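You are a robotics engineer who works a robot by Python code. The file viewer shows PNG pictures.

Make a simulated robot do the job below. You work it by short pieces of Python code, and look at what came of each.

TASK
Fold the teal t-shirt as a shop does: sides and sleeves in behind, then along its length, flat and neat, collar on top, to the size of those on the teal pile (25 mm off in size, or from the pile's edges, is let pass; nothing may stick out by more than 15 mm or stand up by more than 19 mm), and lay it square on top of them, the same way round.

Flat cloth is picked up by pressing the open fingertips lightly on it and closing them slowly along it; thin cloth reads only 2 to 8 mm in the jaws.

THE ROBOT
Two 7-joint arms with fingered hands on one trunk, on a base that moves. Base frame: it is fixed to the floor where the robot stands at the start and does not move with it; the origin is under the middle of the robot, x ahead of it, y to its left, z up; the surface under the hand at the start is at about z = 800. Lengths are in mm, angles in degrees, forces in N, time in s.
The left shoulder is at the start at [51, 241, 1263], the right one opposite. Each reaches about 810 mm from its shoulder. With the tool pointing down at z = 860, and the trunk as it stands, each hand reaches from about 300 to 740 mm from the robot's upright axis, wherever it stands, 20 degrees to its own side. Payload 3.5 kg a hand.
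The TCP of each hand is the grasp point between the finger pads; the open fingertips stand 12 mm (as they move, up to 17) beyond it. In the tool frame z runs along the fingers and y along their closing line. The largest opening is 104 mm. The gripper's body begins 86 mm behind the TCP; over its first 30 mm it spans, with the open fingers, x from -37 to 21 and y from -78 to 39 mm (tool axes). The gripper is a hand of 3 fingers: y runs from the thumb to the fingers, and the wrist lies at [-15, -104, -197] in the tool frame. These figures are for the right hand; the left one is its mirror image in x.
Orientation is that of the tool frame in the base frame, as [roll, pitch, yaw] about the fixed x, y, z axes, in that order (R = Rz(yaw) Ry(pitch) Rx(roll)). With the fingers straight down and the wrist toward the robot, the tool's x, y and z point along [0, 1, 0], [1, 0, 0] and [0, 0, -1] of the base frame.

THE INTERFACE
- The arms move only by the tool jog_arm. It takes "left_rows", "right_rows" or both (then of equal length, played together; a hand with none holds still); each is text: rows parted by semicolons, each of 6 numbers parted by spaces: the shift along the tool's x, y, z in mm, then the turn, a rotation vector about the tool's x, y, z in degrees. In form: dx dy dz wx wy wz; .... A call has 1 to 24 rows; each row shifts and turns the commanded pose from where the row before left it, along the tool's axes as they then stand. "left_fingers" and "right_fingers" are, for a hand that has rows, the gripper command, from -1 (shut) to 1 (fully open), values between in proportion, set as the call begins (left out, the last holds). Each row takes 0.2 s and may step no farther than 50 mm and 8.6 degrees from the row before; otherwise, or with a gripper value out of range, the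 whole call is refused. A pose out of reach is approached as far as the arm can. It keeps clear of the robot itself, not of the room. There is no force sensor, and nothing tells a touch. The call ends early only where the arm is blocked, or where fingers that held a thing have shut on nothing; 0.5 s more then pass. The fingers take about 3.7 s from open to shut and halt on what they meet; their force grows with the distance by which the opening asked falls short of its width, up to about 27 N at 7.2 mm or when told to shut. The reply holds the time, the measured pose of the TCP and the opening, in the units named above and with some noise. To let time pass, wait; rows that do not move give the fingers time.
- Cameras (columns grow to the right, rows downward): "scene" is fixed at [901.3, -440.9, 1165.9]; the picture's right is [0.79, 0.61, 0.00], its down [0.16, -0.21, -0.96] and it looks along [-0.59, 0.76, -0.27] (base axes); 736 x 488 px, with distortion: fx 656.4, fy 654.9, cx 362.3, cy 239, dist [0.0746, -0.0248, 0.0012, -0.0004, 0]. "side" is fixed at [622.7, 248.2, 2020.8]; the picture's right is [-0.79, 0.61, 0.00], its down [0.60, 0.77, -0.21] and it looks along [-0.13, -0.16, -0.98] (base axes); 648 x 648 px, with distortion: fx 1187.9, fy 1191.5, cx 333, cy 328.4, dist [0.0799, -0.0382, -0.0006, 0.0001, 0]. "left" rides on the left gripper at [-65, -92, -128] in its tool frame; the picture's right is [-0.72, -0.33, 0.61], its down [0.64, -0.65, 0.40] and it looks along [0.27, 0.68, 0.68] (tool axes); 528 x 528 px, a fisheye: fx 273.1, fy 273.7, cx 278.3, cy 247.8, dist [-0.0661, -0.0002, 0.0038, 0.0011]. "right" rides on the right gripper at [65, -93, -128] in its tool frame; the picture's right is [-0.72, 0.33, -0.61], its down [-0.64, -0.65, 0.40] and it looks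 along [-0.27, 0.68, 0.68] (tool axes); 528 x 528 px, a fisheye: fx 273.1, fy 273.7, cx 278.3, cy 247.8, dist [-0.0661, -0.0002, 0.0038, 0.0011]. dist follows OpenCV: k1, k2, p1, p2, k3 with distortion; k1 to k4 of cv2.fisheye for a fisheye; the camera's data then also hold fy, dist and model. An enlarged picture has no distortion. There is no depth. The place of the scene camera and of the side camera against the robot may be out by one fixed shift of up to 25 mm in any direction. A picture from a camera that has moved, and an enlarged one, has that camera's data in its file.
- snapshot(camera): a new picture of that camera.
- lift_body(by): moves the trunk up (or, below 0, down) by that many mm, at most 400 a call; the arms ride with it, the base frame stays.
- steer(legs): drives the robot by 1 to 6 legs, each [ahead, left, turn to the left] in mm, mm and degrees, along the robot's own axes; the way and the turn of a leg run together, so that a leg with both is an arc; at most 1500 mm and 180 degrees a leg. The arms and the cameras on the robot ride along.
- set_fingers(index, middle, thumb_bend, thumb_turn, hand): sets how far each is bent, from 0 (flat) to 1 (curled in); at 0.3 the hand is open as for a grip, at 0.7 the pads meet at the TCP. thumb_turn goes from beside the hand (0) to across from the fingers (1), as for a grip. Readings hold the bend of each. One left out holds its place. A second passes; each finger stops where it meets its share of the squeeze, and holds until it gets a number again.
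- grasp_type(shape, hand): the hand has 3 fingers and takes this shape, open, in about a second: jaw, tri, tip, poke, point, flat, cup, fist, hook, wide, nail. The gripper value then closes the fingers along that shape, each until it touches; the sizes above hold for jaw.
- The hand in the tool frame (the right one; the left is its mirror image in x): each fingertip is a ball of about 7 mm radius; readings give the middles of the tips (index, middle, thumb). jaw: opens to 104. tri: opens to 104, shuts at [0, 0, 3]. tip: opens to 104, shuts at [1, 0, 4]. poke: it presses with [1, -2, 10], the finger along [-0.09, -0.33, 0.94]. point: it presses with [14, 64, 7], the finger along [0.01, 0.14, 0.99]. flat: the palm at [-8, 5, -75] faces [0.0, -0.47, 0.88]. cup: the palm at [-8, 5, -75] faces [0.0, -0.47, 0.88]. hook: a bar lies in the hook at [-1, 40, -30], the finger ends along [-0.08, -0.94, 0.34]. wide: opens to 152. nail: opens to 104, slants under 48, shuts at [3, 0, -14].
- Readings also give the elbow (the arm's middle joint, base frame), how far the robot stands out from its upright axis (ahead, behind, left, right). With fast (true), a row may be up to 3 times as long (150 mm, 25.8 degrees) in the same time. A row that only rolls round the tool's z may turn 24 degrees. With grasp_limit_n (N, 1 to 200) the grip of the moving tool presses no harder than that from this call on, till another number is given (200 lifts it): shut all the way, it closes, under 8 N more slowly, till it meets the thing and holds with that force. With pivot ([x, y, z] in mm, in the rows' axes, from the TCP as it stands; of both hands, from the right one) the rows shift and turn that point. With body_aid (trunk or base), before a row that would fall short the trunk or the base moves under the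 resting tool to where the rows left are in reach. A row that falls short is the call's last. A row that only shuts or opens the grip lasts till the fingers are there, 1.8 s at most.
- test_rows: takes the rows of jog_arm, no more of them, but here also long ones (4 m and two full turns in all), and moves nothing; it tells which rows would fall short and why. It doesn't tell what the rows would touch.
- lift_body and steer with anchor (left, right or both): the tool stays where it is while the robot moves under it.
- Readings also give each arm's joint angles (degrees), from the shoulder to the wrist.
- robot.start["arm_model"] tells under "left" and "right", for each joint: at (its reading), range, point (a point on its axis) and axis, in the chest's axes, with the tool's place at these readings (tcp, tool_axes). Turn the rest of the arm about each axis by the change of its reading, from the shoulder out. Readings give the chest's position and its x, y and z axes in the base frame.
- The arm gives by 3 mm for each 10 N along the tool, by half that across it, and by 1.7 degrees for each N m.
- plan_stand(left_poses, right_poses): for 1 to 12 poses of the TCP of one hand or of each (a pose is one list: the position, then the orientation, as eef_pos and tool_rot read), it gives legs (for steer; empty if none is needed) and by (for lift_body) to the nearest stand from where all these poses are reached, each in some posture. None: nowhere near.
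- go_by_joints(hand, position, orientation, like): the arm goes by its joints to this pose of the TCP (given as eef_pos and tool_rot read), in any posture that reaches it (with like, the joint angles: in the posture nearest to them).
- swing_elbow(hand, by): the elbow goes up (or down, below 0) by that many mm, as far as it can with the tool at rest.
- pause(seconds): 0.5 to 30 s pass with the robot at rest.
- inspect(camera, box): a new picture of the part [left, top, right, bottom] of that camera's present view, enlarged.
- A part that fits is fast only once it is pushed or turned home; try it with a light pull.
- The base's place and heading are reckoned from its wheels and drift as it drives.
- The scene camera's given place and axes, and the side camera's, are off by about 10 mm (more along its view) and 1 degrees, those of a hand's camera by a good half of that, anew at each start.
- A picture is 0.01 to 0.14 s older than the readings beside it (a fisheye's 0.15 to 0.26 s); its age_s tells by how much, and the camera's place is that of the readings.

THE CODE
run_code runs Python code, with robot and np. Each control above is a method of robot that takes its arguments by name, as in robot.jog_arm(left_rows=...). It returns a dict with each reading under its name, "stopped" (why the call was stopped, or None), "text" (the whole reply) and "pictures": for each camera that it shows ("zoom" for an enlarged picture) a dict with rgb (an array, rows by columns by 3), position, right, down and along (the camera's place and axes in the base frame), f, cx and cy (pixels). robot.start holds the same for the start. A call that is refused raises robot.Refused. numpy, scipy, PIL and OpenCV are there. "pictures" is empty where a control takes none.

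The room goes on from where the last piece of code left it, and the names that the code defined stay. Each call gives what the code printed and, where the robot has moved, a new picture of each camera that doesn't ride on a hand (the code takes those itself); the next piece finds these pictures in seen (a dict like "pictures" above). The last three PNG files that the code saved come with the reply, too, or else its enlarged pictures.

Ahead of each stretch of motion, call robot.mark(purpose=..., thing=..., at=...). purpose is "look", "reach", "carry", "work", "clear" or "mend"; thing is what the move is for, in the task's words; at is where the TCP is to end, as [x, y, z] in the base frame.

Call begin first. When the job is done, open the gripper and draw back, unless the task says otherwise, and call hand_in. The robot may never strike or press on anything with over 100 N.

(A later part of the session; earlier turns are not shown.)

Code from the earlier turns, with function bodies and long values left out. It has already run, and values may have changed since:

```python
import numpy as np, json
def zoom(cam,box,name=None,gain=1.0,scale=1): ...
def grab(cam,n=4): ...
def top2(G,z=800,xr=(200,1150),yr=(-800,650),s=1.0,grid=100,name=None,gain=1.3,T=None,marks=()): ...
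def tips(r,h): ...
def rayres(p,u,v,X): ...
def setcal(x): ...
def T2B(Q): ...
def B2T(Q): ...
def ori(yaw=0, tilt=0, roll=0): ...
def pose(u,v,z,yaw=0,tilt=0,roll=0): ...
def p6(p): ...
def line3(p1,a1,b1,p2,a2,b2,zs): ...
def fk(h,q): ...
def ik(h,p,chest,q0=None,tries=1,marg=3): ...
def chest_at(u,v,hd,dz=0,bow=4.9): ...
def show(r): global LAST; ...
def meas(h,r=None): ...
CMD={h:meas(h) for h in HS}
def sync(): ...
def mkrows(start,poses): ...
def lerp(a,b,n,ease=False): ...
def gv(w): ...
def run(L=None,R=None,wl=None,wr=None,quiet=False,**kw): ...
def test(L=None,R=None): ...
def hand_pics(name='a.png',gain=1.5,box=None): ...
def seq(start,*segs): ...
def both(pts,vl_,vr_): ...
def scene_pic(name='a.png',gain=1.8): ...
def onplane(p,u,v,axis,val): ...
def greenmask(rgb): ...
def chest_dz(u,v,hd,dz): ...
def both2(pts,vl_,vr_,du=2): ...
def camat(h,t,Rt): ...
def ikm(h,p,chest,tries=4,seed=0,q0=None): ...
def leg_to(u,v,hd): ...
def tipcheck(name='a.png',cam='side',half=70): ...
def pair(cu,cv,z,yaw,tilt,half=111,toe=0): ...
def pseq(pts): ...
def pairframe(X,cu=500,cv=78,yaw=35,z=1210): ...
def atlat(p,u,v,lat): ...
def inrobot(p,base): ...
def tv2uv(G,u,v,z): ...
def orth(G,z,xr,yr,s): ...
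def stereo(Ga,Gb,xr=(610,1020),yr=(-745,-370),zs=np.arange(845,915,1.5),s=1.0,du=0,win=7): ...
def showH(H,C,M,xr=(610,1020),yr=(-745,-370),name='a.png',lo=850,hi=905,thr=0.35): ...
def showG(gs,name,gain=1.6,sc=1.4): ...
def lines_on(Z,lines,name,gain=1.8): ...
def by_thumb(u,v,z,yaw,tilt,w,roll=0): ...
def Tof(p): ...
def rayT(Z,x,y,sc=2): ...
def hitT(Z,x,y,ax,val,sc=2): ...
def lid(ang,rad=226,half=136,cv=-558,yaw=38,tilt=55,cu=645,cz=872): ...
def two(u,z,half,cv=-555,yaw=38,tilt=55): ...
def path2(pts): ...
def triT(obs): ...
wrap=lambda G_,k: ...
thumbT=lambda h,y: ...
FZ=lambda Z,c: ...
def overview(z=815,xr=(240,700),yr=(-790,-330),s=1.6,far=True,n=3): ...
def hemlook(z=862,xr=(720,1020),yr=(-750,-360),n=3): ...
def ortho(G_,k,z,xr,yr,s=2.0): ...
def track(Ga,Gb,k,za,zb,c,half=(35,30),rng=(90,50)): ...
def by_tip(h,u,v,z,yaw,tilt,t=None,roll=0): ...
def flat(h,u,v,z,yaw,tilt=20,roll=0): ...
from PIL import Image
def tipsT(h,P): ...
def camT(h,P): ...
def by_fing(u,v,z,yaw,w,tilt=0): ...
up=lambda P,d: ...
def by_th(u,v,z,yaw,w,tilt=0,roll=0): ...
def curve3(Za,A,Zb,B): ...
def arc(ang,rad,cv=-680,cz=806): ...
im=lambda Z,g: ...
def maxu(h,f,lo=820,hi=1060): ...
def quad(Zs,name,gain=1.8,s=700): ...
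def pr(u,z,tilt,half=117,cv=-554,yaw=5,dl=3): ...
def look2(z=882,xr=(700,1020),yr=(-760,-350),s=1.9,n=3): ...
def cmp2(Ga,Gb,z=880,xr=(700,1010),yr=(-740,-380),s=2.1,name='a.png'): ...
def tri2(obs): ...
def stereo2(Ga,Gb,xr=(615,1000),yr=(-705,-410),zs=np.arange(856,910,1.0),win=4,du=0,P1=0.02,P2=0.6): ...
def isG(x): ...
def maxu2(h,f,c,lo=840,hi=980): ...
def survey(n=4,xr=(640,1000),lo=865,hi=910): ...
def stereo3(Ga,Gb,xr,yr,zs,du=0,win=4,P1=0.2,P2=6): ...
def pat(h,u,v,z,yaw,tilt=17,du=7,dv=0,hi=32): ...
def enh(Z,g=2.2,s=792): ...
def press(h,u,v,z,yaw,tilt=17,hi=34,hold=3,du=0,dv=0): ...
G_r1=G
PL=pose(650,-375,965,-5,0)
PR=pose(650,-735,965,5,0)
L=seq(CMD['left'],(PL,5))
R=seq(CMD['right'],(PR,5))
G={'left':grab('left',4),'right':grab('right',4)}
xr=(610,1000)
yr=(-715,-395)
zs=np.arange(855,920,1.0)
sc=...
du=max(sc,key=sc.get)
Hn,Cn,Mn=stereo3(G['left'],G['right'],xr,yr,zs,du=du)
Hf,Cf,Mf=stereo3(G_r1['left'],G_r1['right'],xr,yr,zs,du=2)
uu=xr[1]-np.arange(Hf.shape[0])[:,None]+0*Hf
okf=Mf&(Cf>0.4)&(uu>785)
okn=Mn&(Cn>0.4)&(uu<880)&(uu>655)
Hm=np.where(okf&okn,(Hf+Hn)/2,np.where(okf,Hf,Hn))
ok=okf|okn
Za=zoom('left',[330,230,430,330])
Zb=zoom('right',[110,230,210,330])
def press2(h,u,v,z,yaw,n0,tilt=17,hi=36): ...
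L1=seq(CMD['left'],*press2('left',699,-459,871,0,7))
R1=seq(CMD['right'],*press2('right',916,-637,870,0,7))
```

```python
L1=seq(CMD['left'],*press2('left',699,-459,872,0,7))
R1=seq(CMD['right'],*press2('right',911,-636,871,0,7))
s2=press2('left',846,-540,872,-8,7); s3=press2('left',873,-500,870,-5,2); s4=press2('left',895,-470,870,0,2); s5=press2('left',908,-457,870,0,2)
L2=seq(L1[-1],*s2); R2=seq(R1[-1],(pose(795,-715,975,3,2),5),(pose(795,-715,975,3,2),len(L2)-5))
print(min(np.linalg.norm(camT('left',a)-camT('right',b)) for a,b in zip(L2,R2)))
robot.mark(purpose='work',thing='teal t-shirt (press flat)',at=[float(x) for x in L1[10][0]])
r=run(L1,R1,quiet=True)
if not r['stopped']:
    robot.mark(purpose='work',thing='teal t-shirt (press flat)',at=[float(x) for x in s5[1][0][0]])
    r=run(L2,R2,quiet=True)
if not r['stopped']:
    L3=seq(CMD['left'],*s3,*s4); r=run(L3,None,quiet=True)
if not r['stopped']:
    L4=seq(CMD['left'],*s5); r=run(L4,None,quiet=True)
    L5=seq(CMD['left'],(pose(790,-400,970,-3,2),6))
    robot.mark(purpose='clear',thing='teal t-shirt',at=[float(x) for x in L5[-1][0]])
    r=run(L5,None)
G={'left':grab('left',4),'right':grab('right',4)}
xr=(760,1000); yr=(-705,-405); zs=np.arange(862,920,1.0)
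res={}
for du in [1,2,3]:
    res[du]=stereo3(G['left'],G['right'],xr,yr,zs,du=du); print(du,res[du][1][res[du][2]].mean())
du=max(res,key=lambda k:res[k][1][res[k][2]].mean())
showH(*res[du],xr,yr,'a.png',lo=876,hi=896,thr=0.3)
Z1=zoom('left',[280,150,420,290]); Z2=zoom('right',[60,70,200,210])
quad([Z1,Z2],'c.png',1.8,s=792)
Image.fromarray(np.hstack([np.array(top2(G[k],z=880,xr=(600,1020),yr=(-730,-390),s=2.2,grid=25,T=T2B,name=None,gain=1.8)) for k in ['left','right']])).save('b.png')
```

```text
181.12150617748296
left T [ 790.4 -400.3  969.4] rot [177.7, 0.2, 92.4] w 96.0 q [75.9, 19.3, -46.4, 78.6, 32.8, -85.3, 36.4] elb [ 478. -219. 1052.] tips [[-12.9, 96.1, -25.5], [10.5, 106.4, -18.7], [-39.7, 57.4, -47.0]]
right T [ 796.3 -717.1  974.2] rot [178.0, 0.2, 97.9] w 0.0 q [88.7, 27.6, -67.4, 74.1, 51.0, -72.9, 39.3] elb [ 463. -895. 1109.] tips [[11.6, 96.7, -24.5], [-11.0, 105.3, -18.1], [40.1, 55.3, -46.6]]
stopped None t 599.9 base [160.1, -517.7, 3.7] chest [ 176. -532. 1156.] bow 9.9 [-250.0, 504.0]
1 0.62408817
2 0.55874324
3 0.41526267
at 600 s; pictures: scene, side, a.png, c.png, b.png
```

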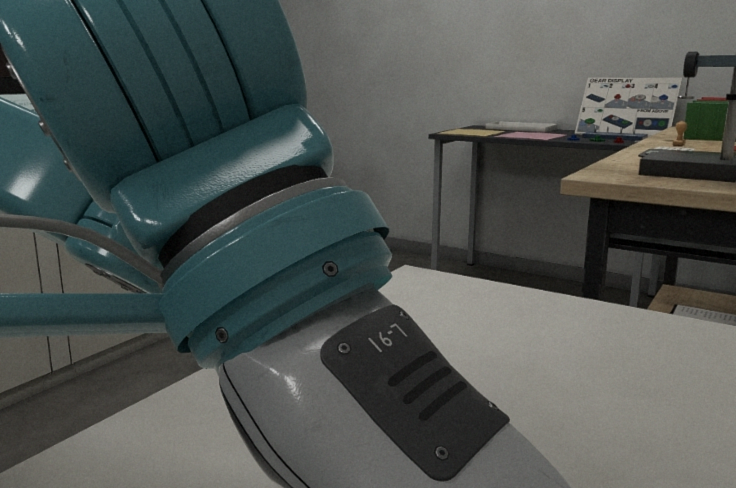

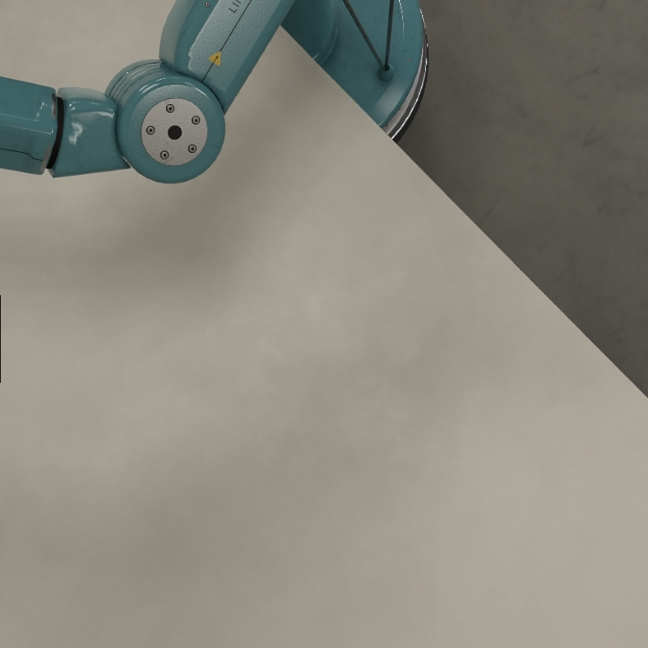

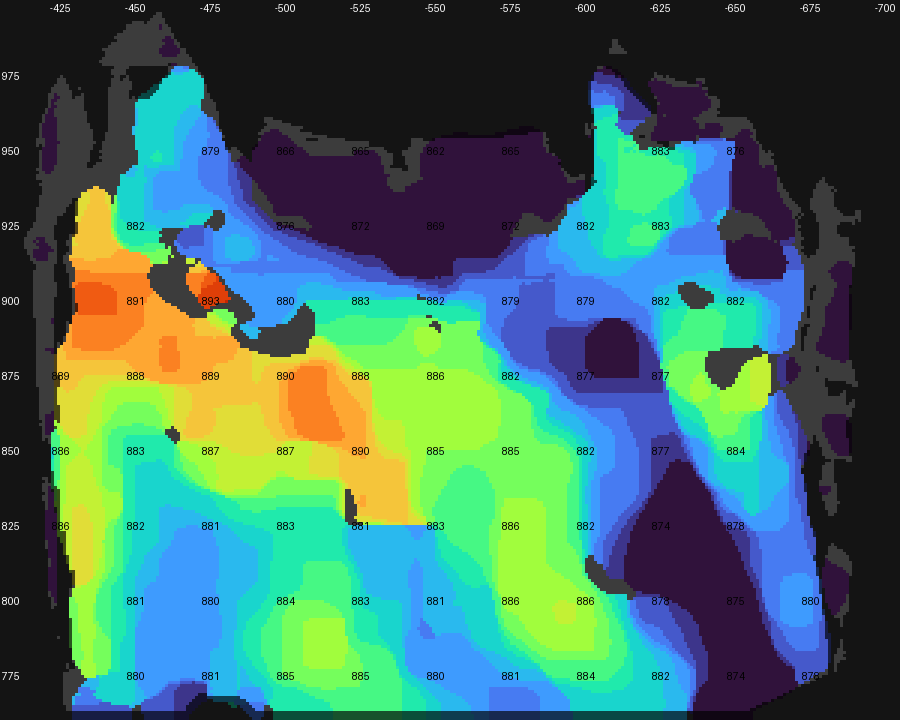

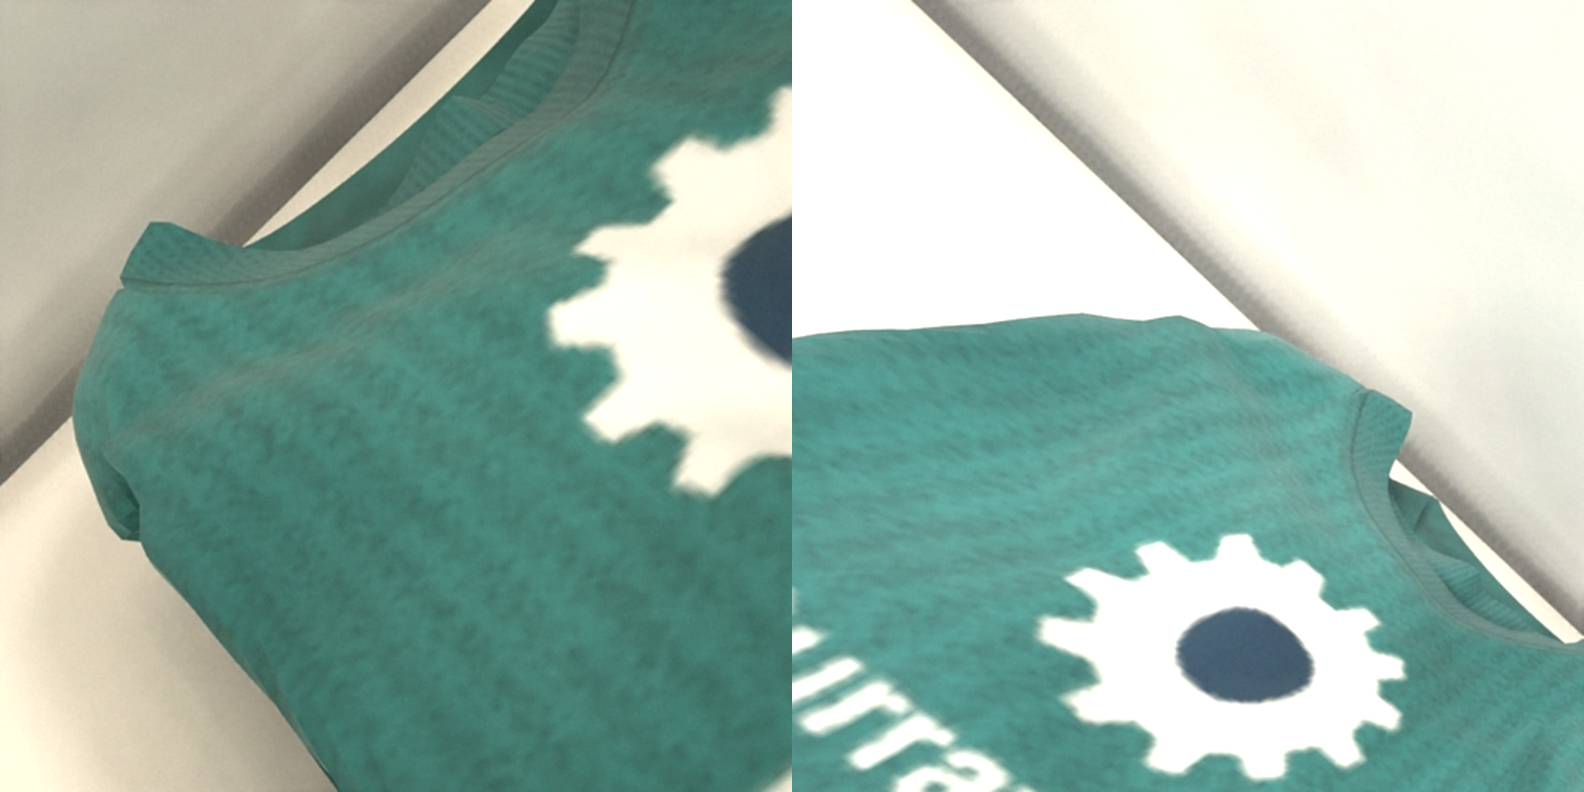

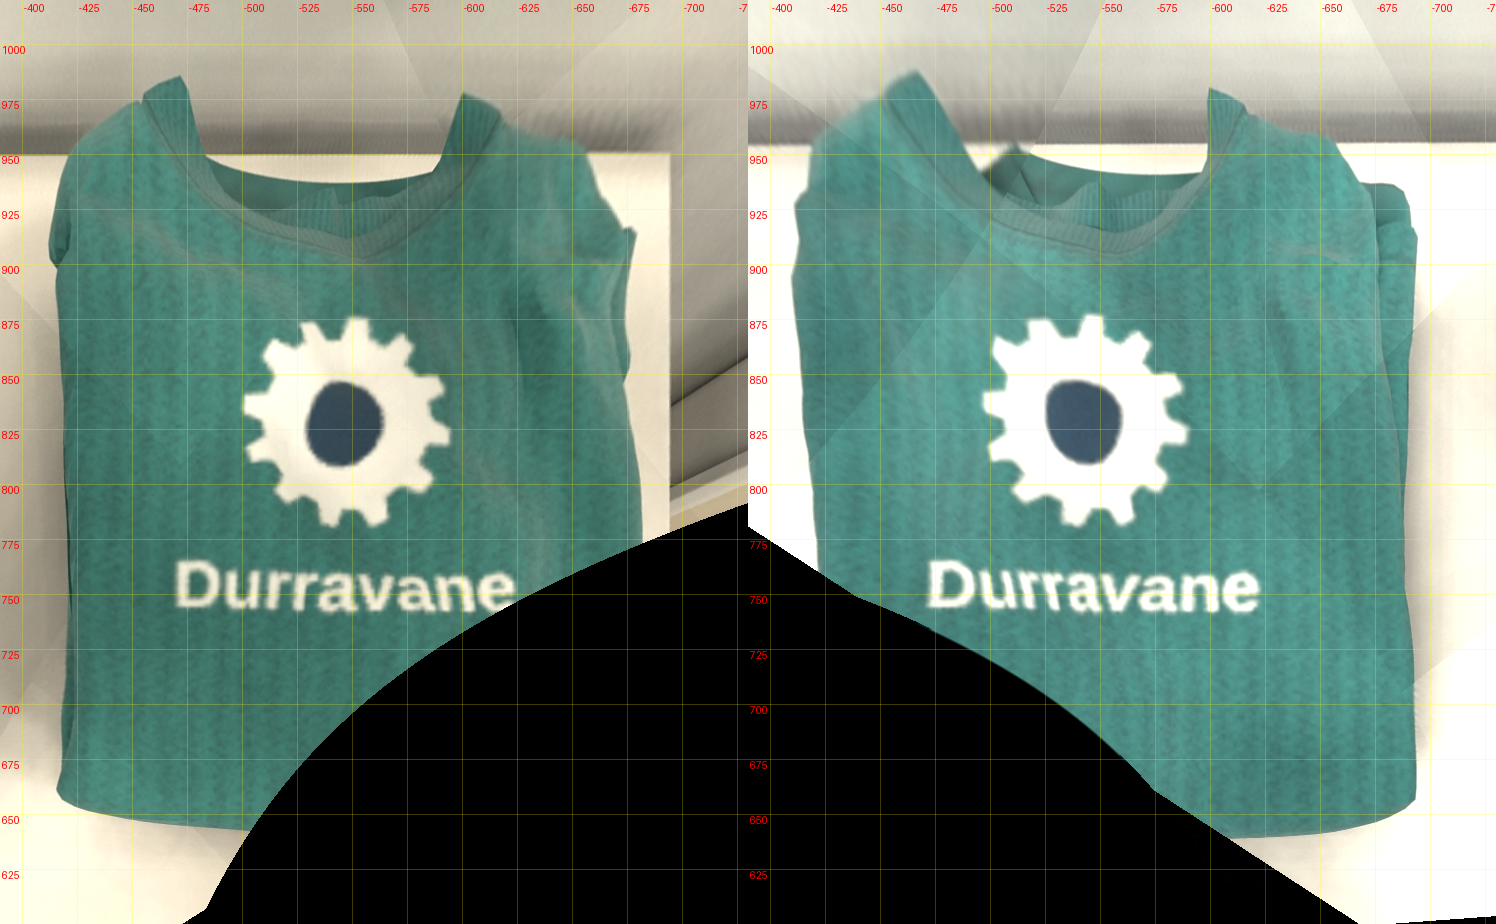

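```python
PL=pose(560,-350,1010,-5,0); PR=pose(560,-760,1010,5,0)
L=seq(CMD['left'],(PL,7)); R=seq(CMD['right'],(PR,7))
t=robot.test_rows(left_rows=mkrows(CMD['left'],L),right_rows=mkrows(CMD['right'],R))['text']; print(t)
if t.startswith('every row is in reach'):
    robot.mark(purpose='clear',thing='teal t-shirt',at=[float(x) for x in PL[0]])
    r=run(L,R,quiet=True)
    r=robot.grasp_type(shape='jaw',hand='left'); r=robot.grasp_type(shape='jaw',hand='right'); LAST=r; show(r)
    G={'left':grab('left',4),'right':grab('right',4)}
    showG([G],'a.png',gain=1.6,sc=1.5)
    Image.fromarray(np.hstack([np.array(top2(G[k],z=880,xr=(600,1020),yr=(-730,-390),s=2.2,grid=25,T=T2B,name=None,gain=1.8)) for k in ['left','right']])).save('b.png')
    xr=(610,1000); yr=(-715,-395); zs=np.arange(855,920,1.0)
    sc={du:np.nanmean(stereo2(G['left'],G['right'],(680,860),(-640,-480),np.arange(870,900,1.0),du=du)[1]) for du in [1,2,3,4,5]}
    print(sc); du=max(sc,key=sc.get)
    Hn,Cn,Mn=stereo3(G['left'],G['right'],xr,yr,zs,du=du)
    showH(Hn,Cn,Mn,xr,yr,'c.png',lo=865,hi=910,thr=0.3)
```

```text
every row is in reach
left fingertips at the last pose, as now bent (base frame): [[686.0, -310.0, 1034.0], [695.0, -287.0, 1028.0], [647.0, -338.0, 1056.0]]
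right fingertips at the last pose, as now bent (base frame): [[720.0, -680.0, 1034.0], [734.0, -700.0, 1029.0], [676.0, -659.0, 1057.0]]
left T [ 560.6 -350.5 1009.1] rot [179.9, 0.2, 90.1] w 96.2 q [75.6, 50.0, -49.3, 137.7, 57.7, -104.4, 66.4] elb [ 406.  -80. 1083.] tips [[-6.1, 59.4, 3.0], [11.5, 60.4, 3.9], [0.0, -60.0, 1.3]]
right T [ 561.3 -761.2 1009.4] rot [-180.0, 0.0, 100.0] w 100.1 q [84.1, 60.9, -59.2, 135.3, 63.1, -90.8, 61.6] elb [  350. -1028.  1121.] tips [[6.3, 60.6, 2.2], [-11.4, 61.2, 2.3], [10.3, -52.3, 4.0]]
stopped None t 603.8 base [160.2, -517.7, 3.7] chest [ 176. -532. 1156.] bow 9.9 [-250.0, 504.0]
{1: np.float32(0.7607209), 2: np.float32(0.6688787), 3: np.float32(0.56192327), 4: np.float32(0.49170324), 5: np.float32(0.43659595)}
at 604 s; pictures: scene, side, a.png, b.png, c.png
```

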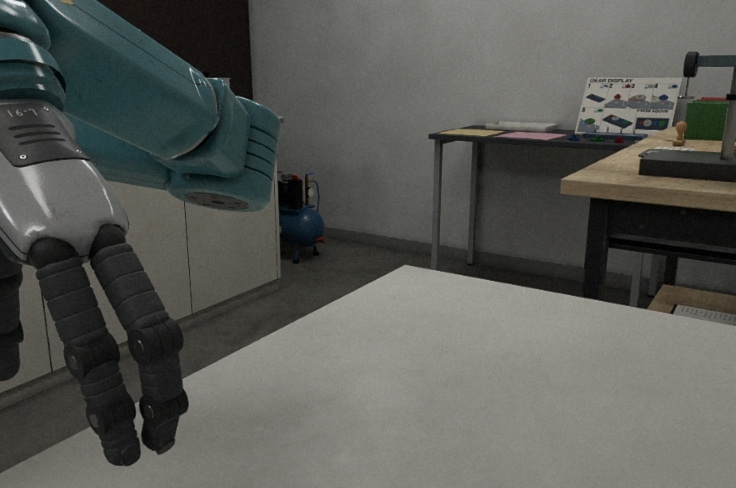

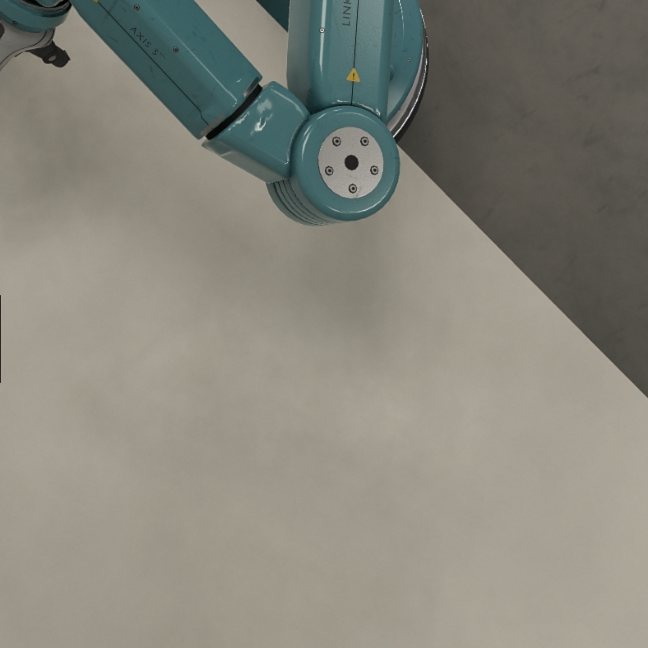

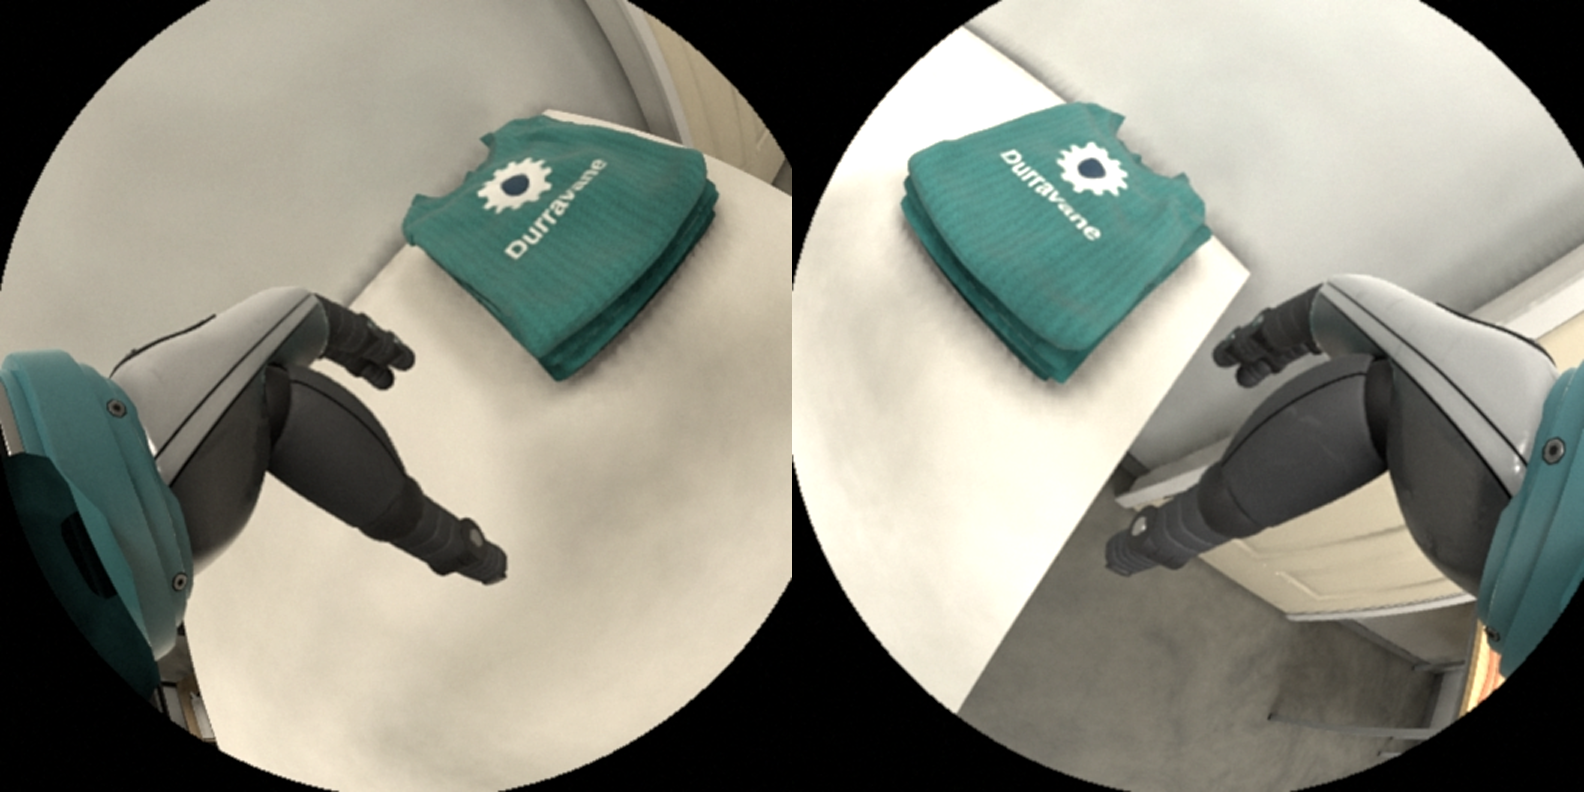

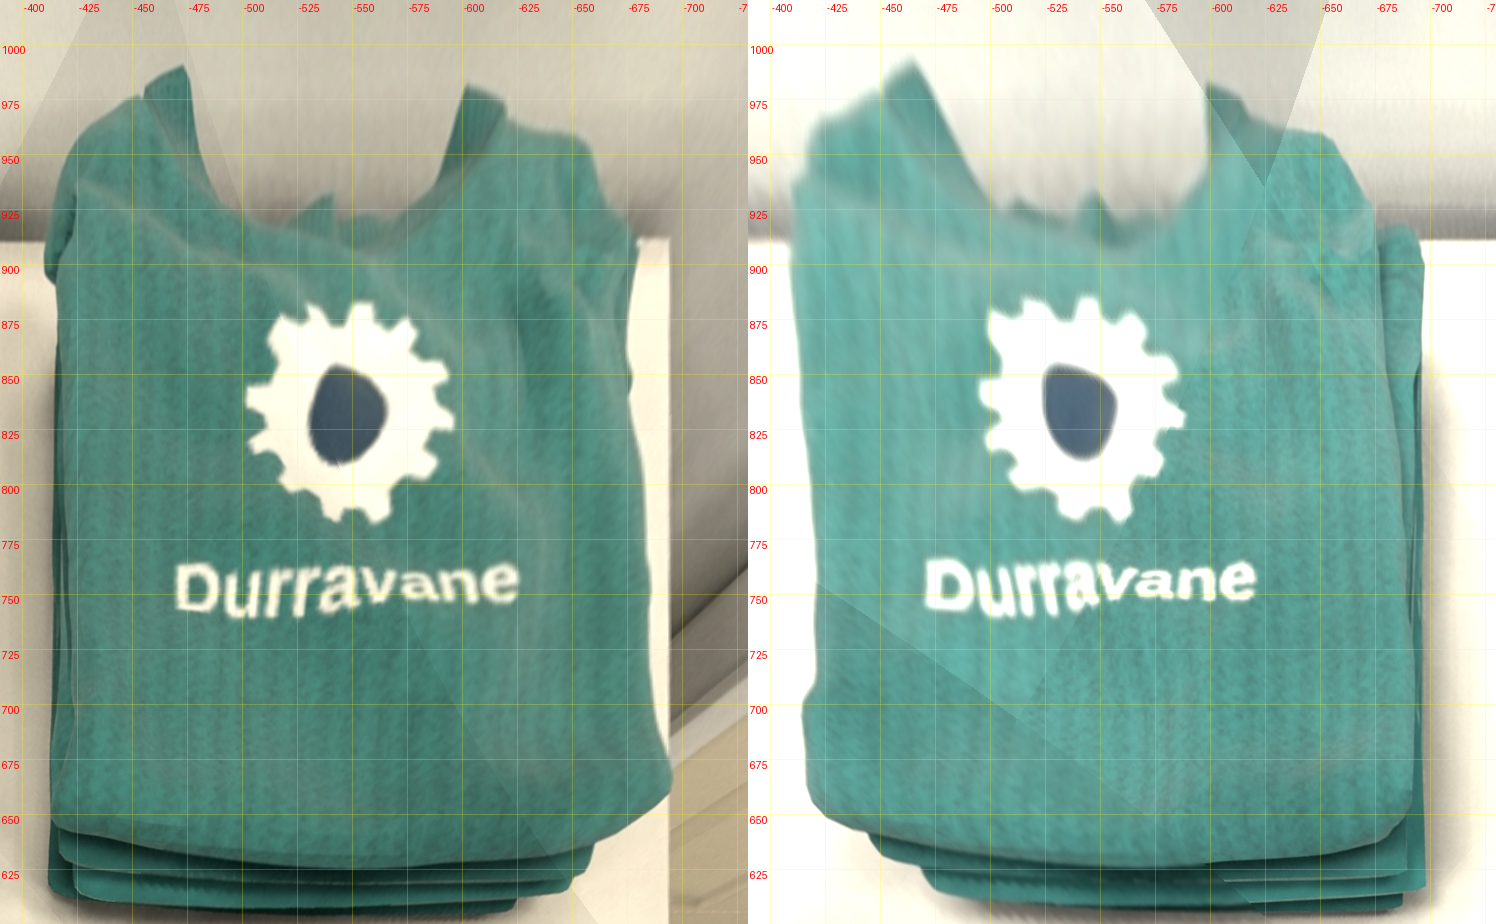

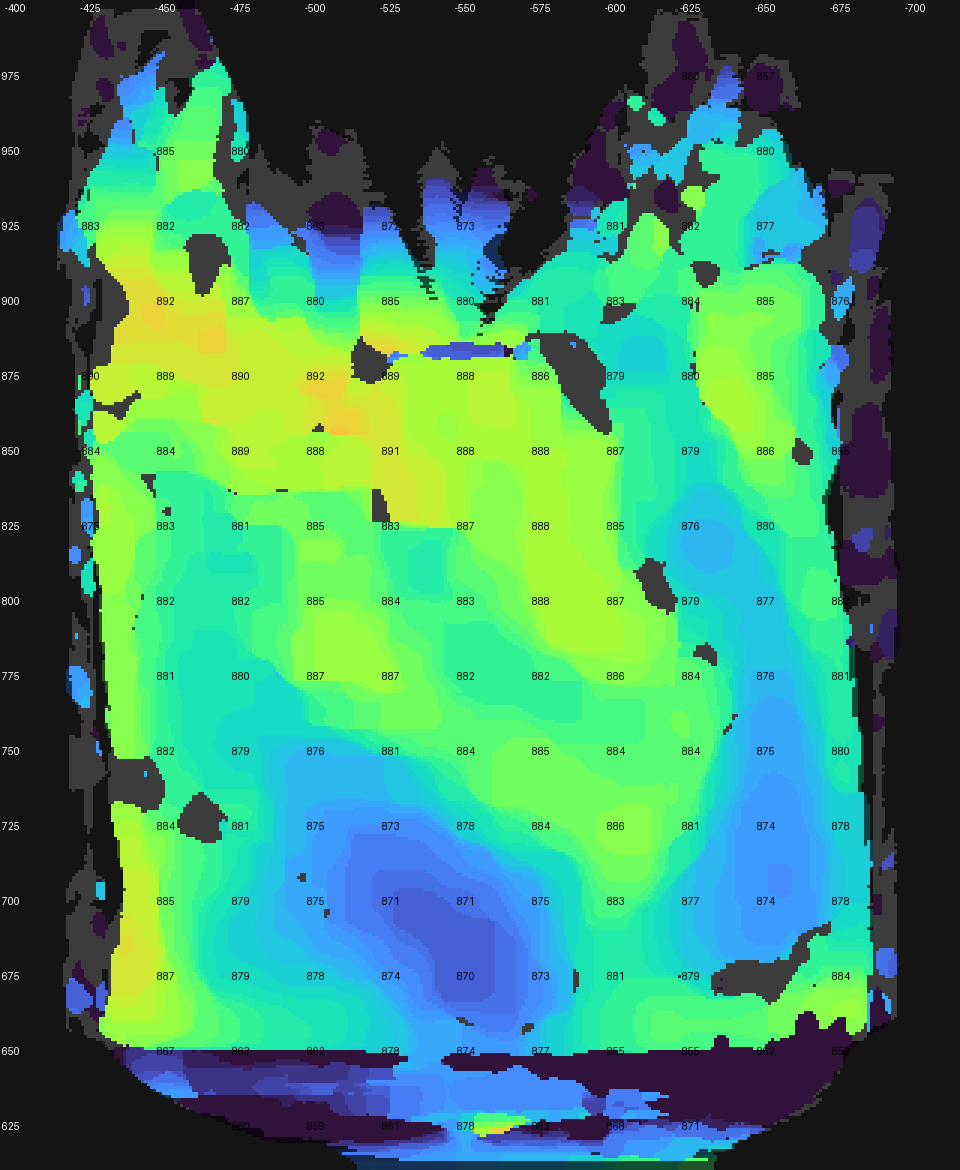

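Request:
hand_in()

```text
Handed in.
```

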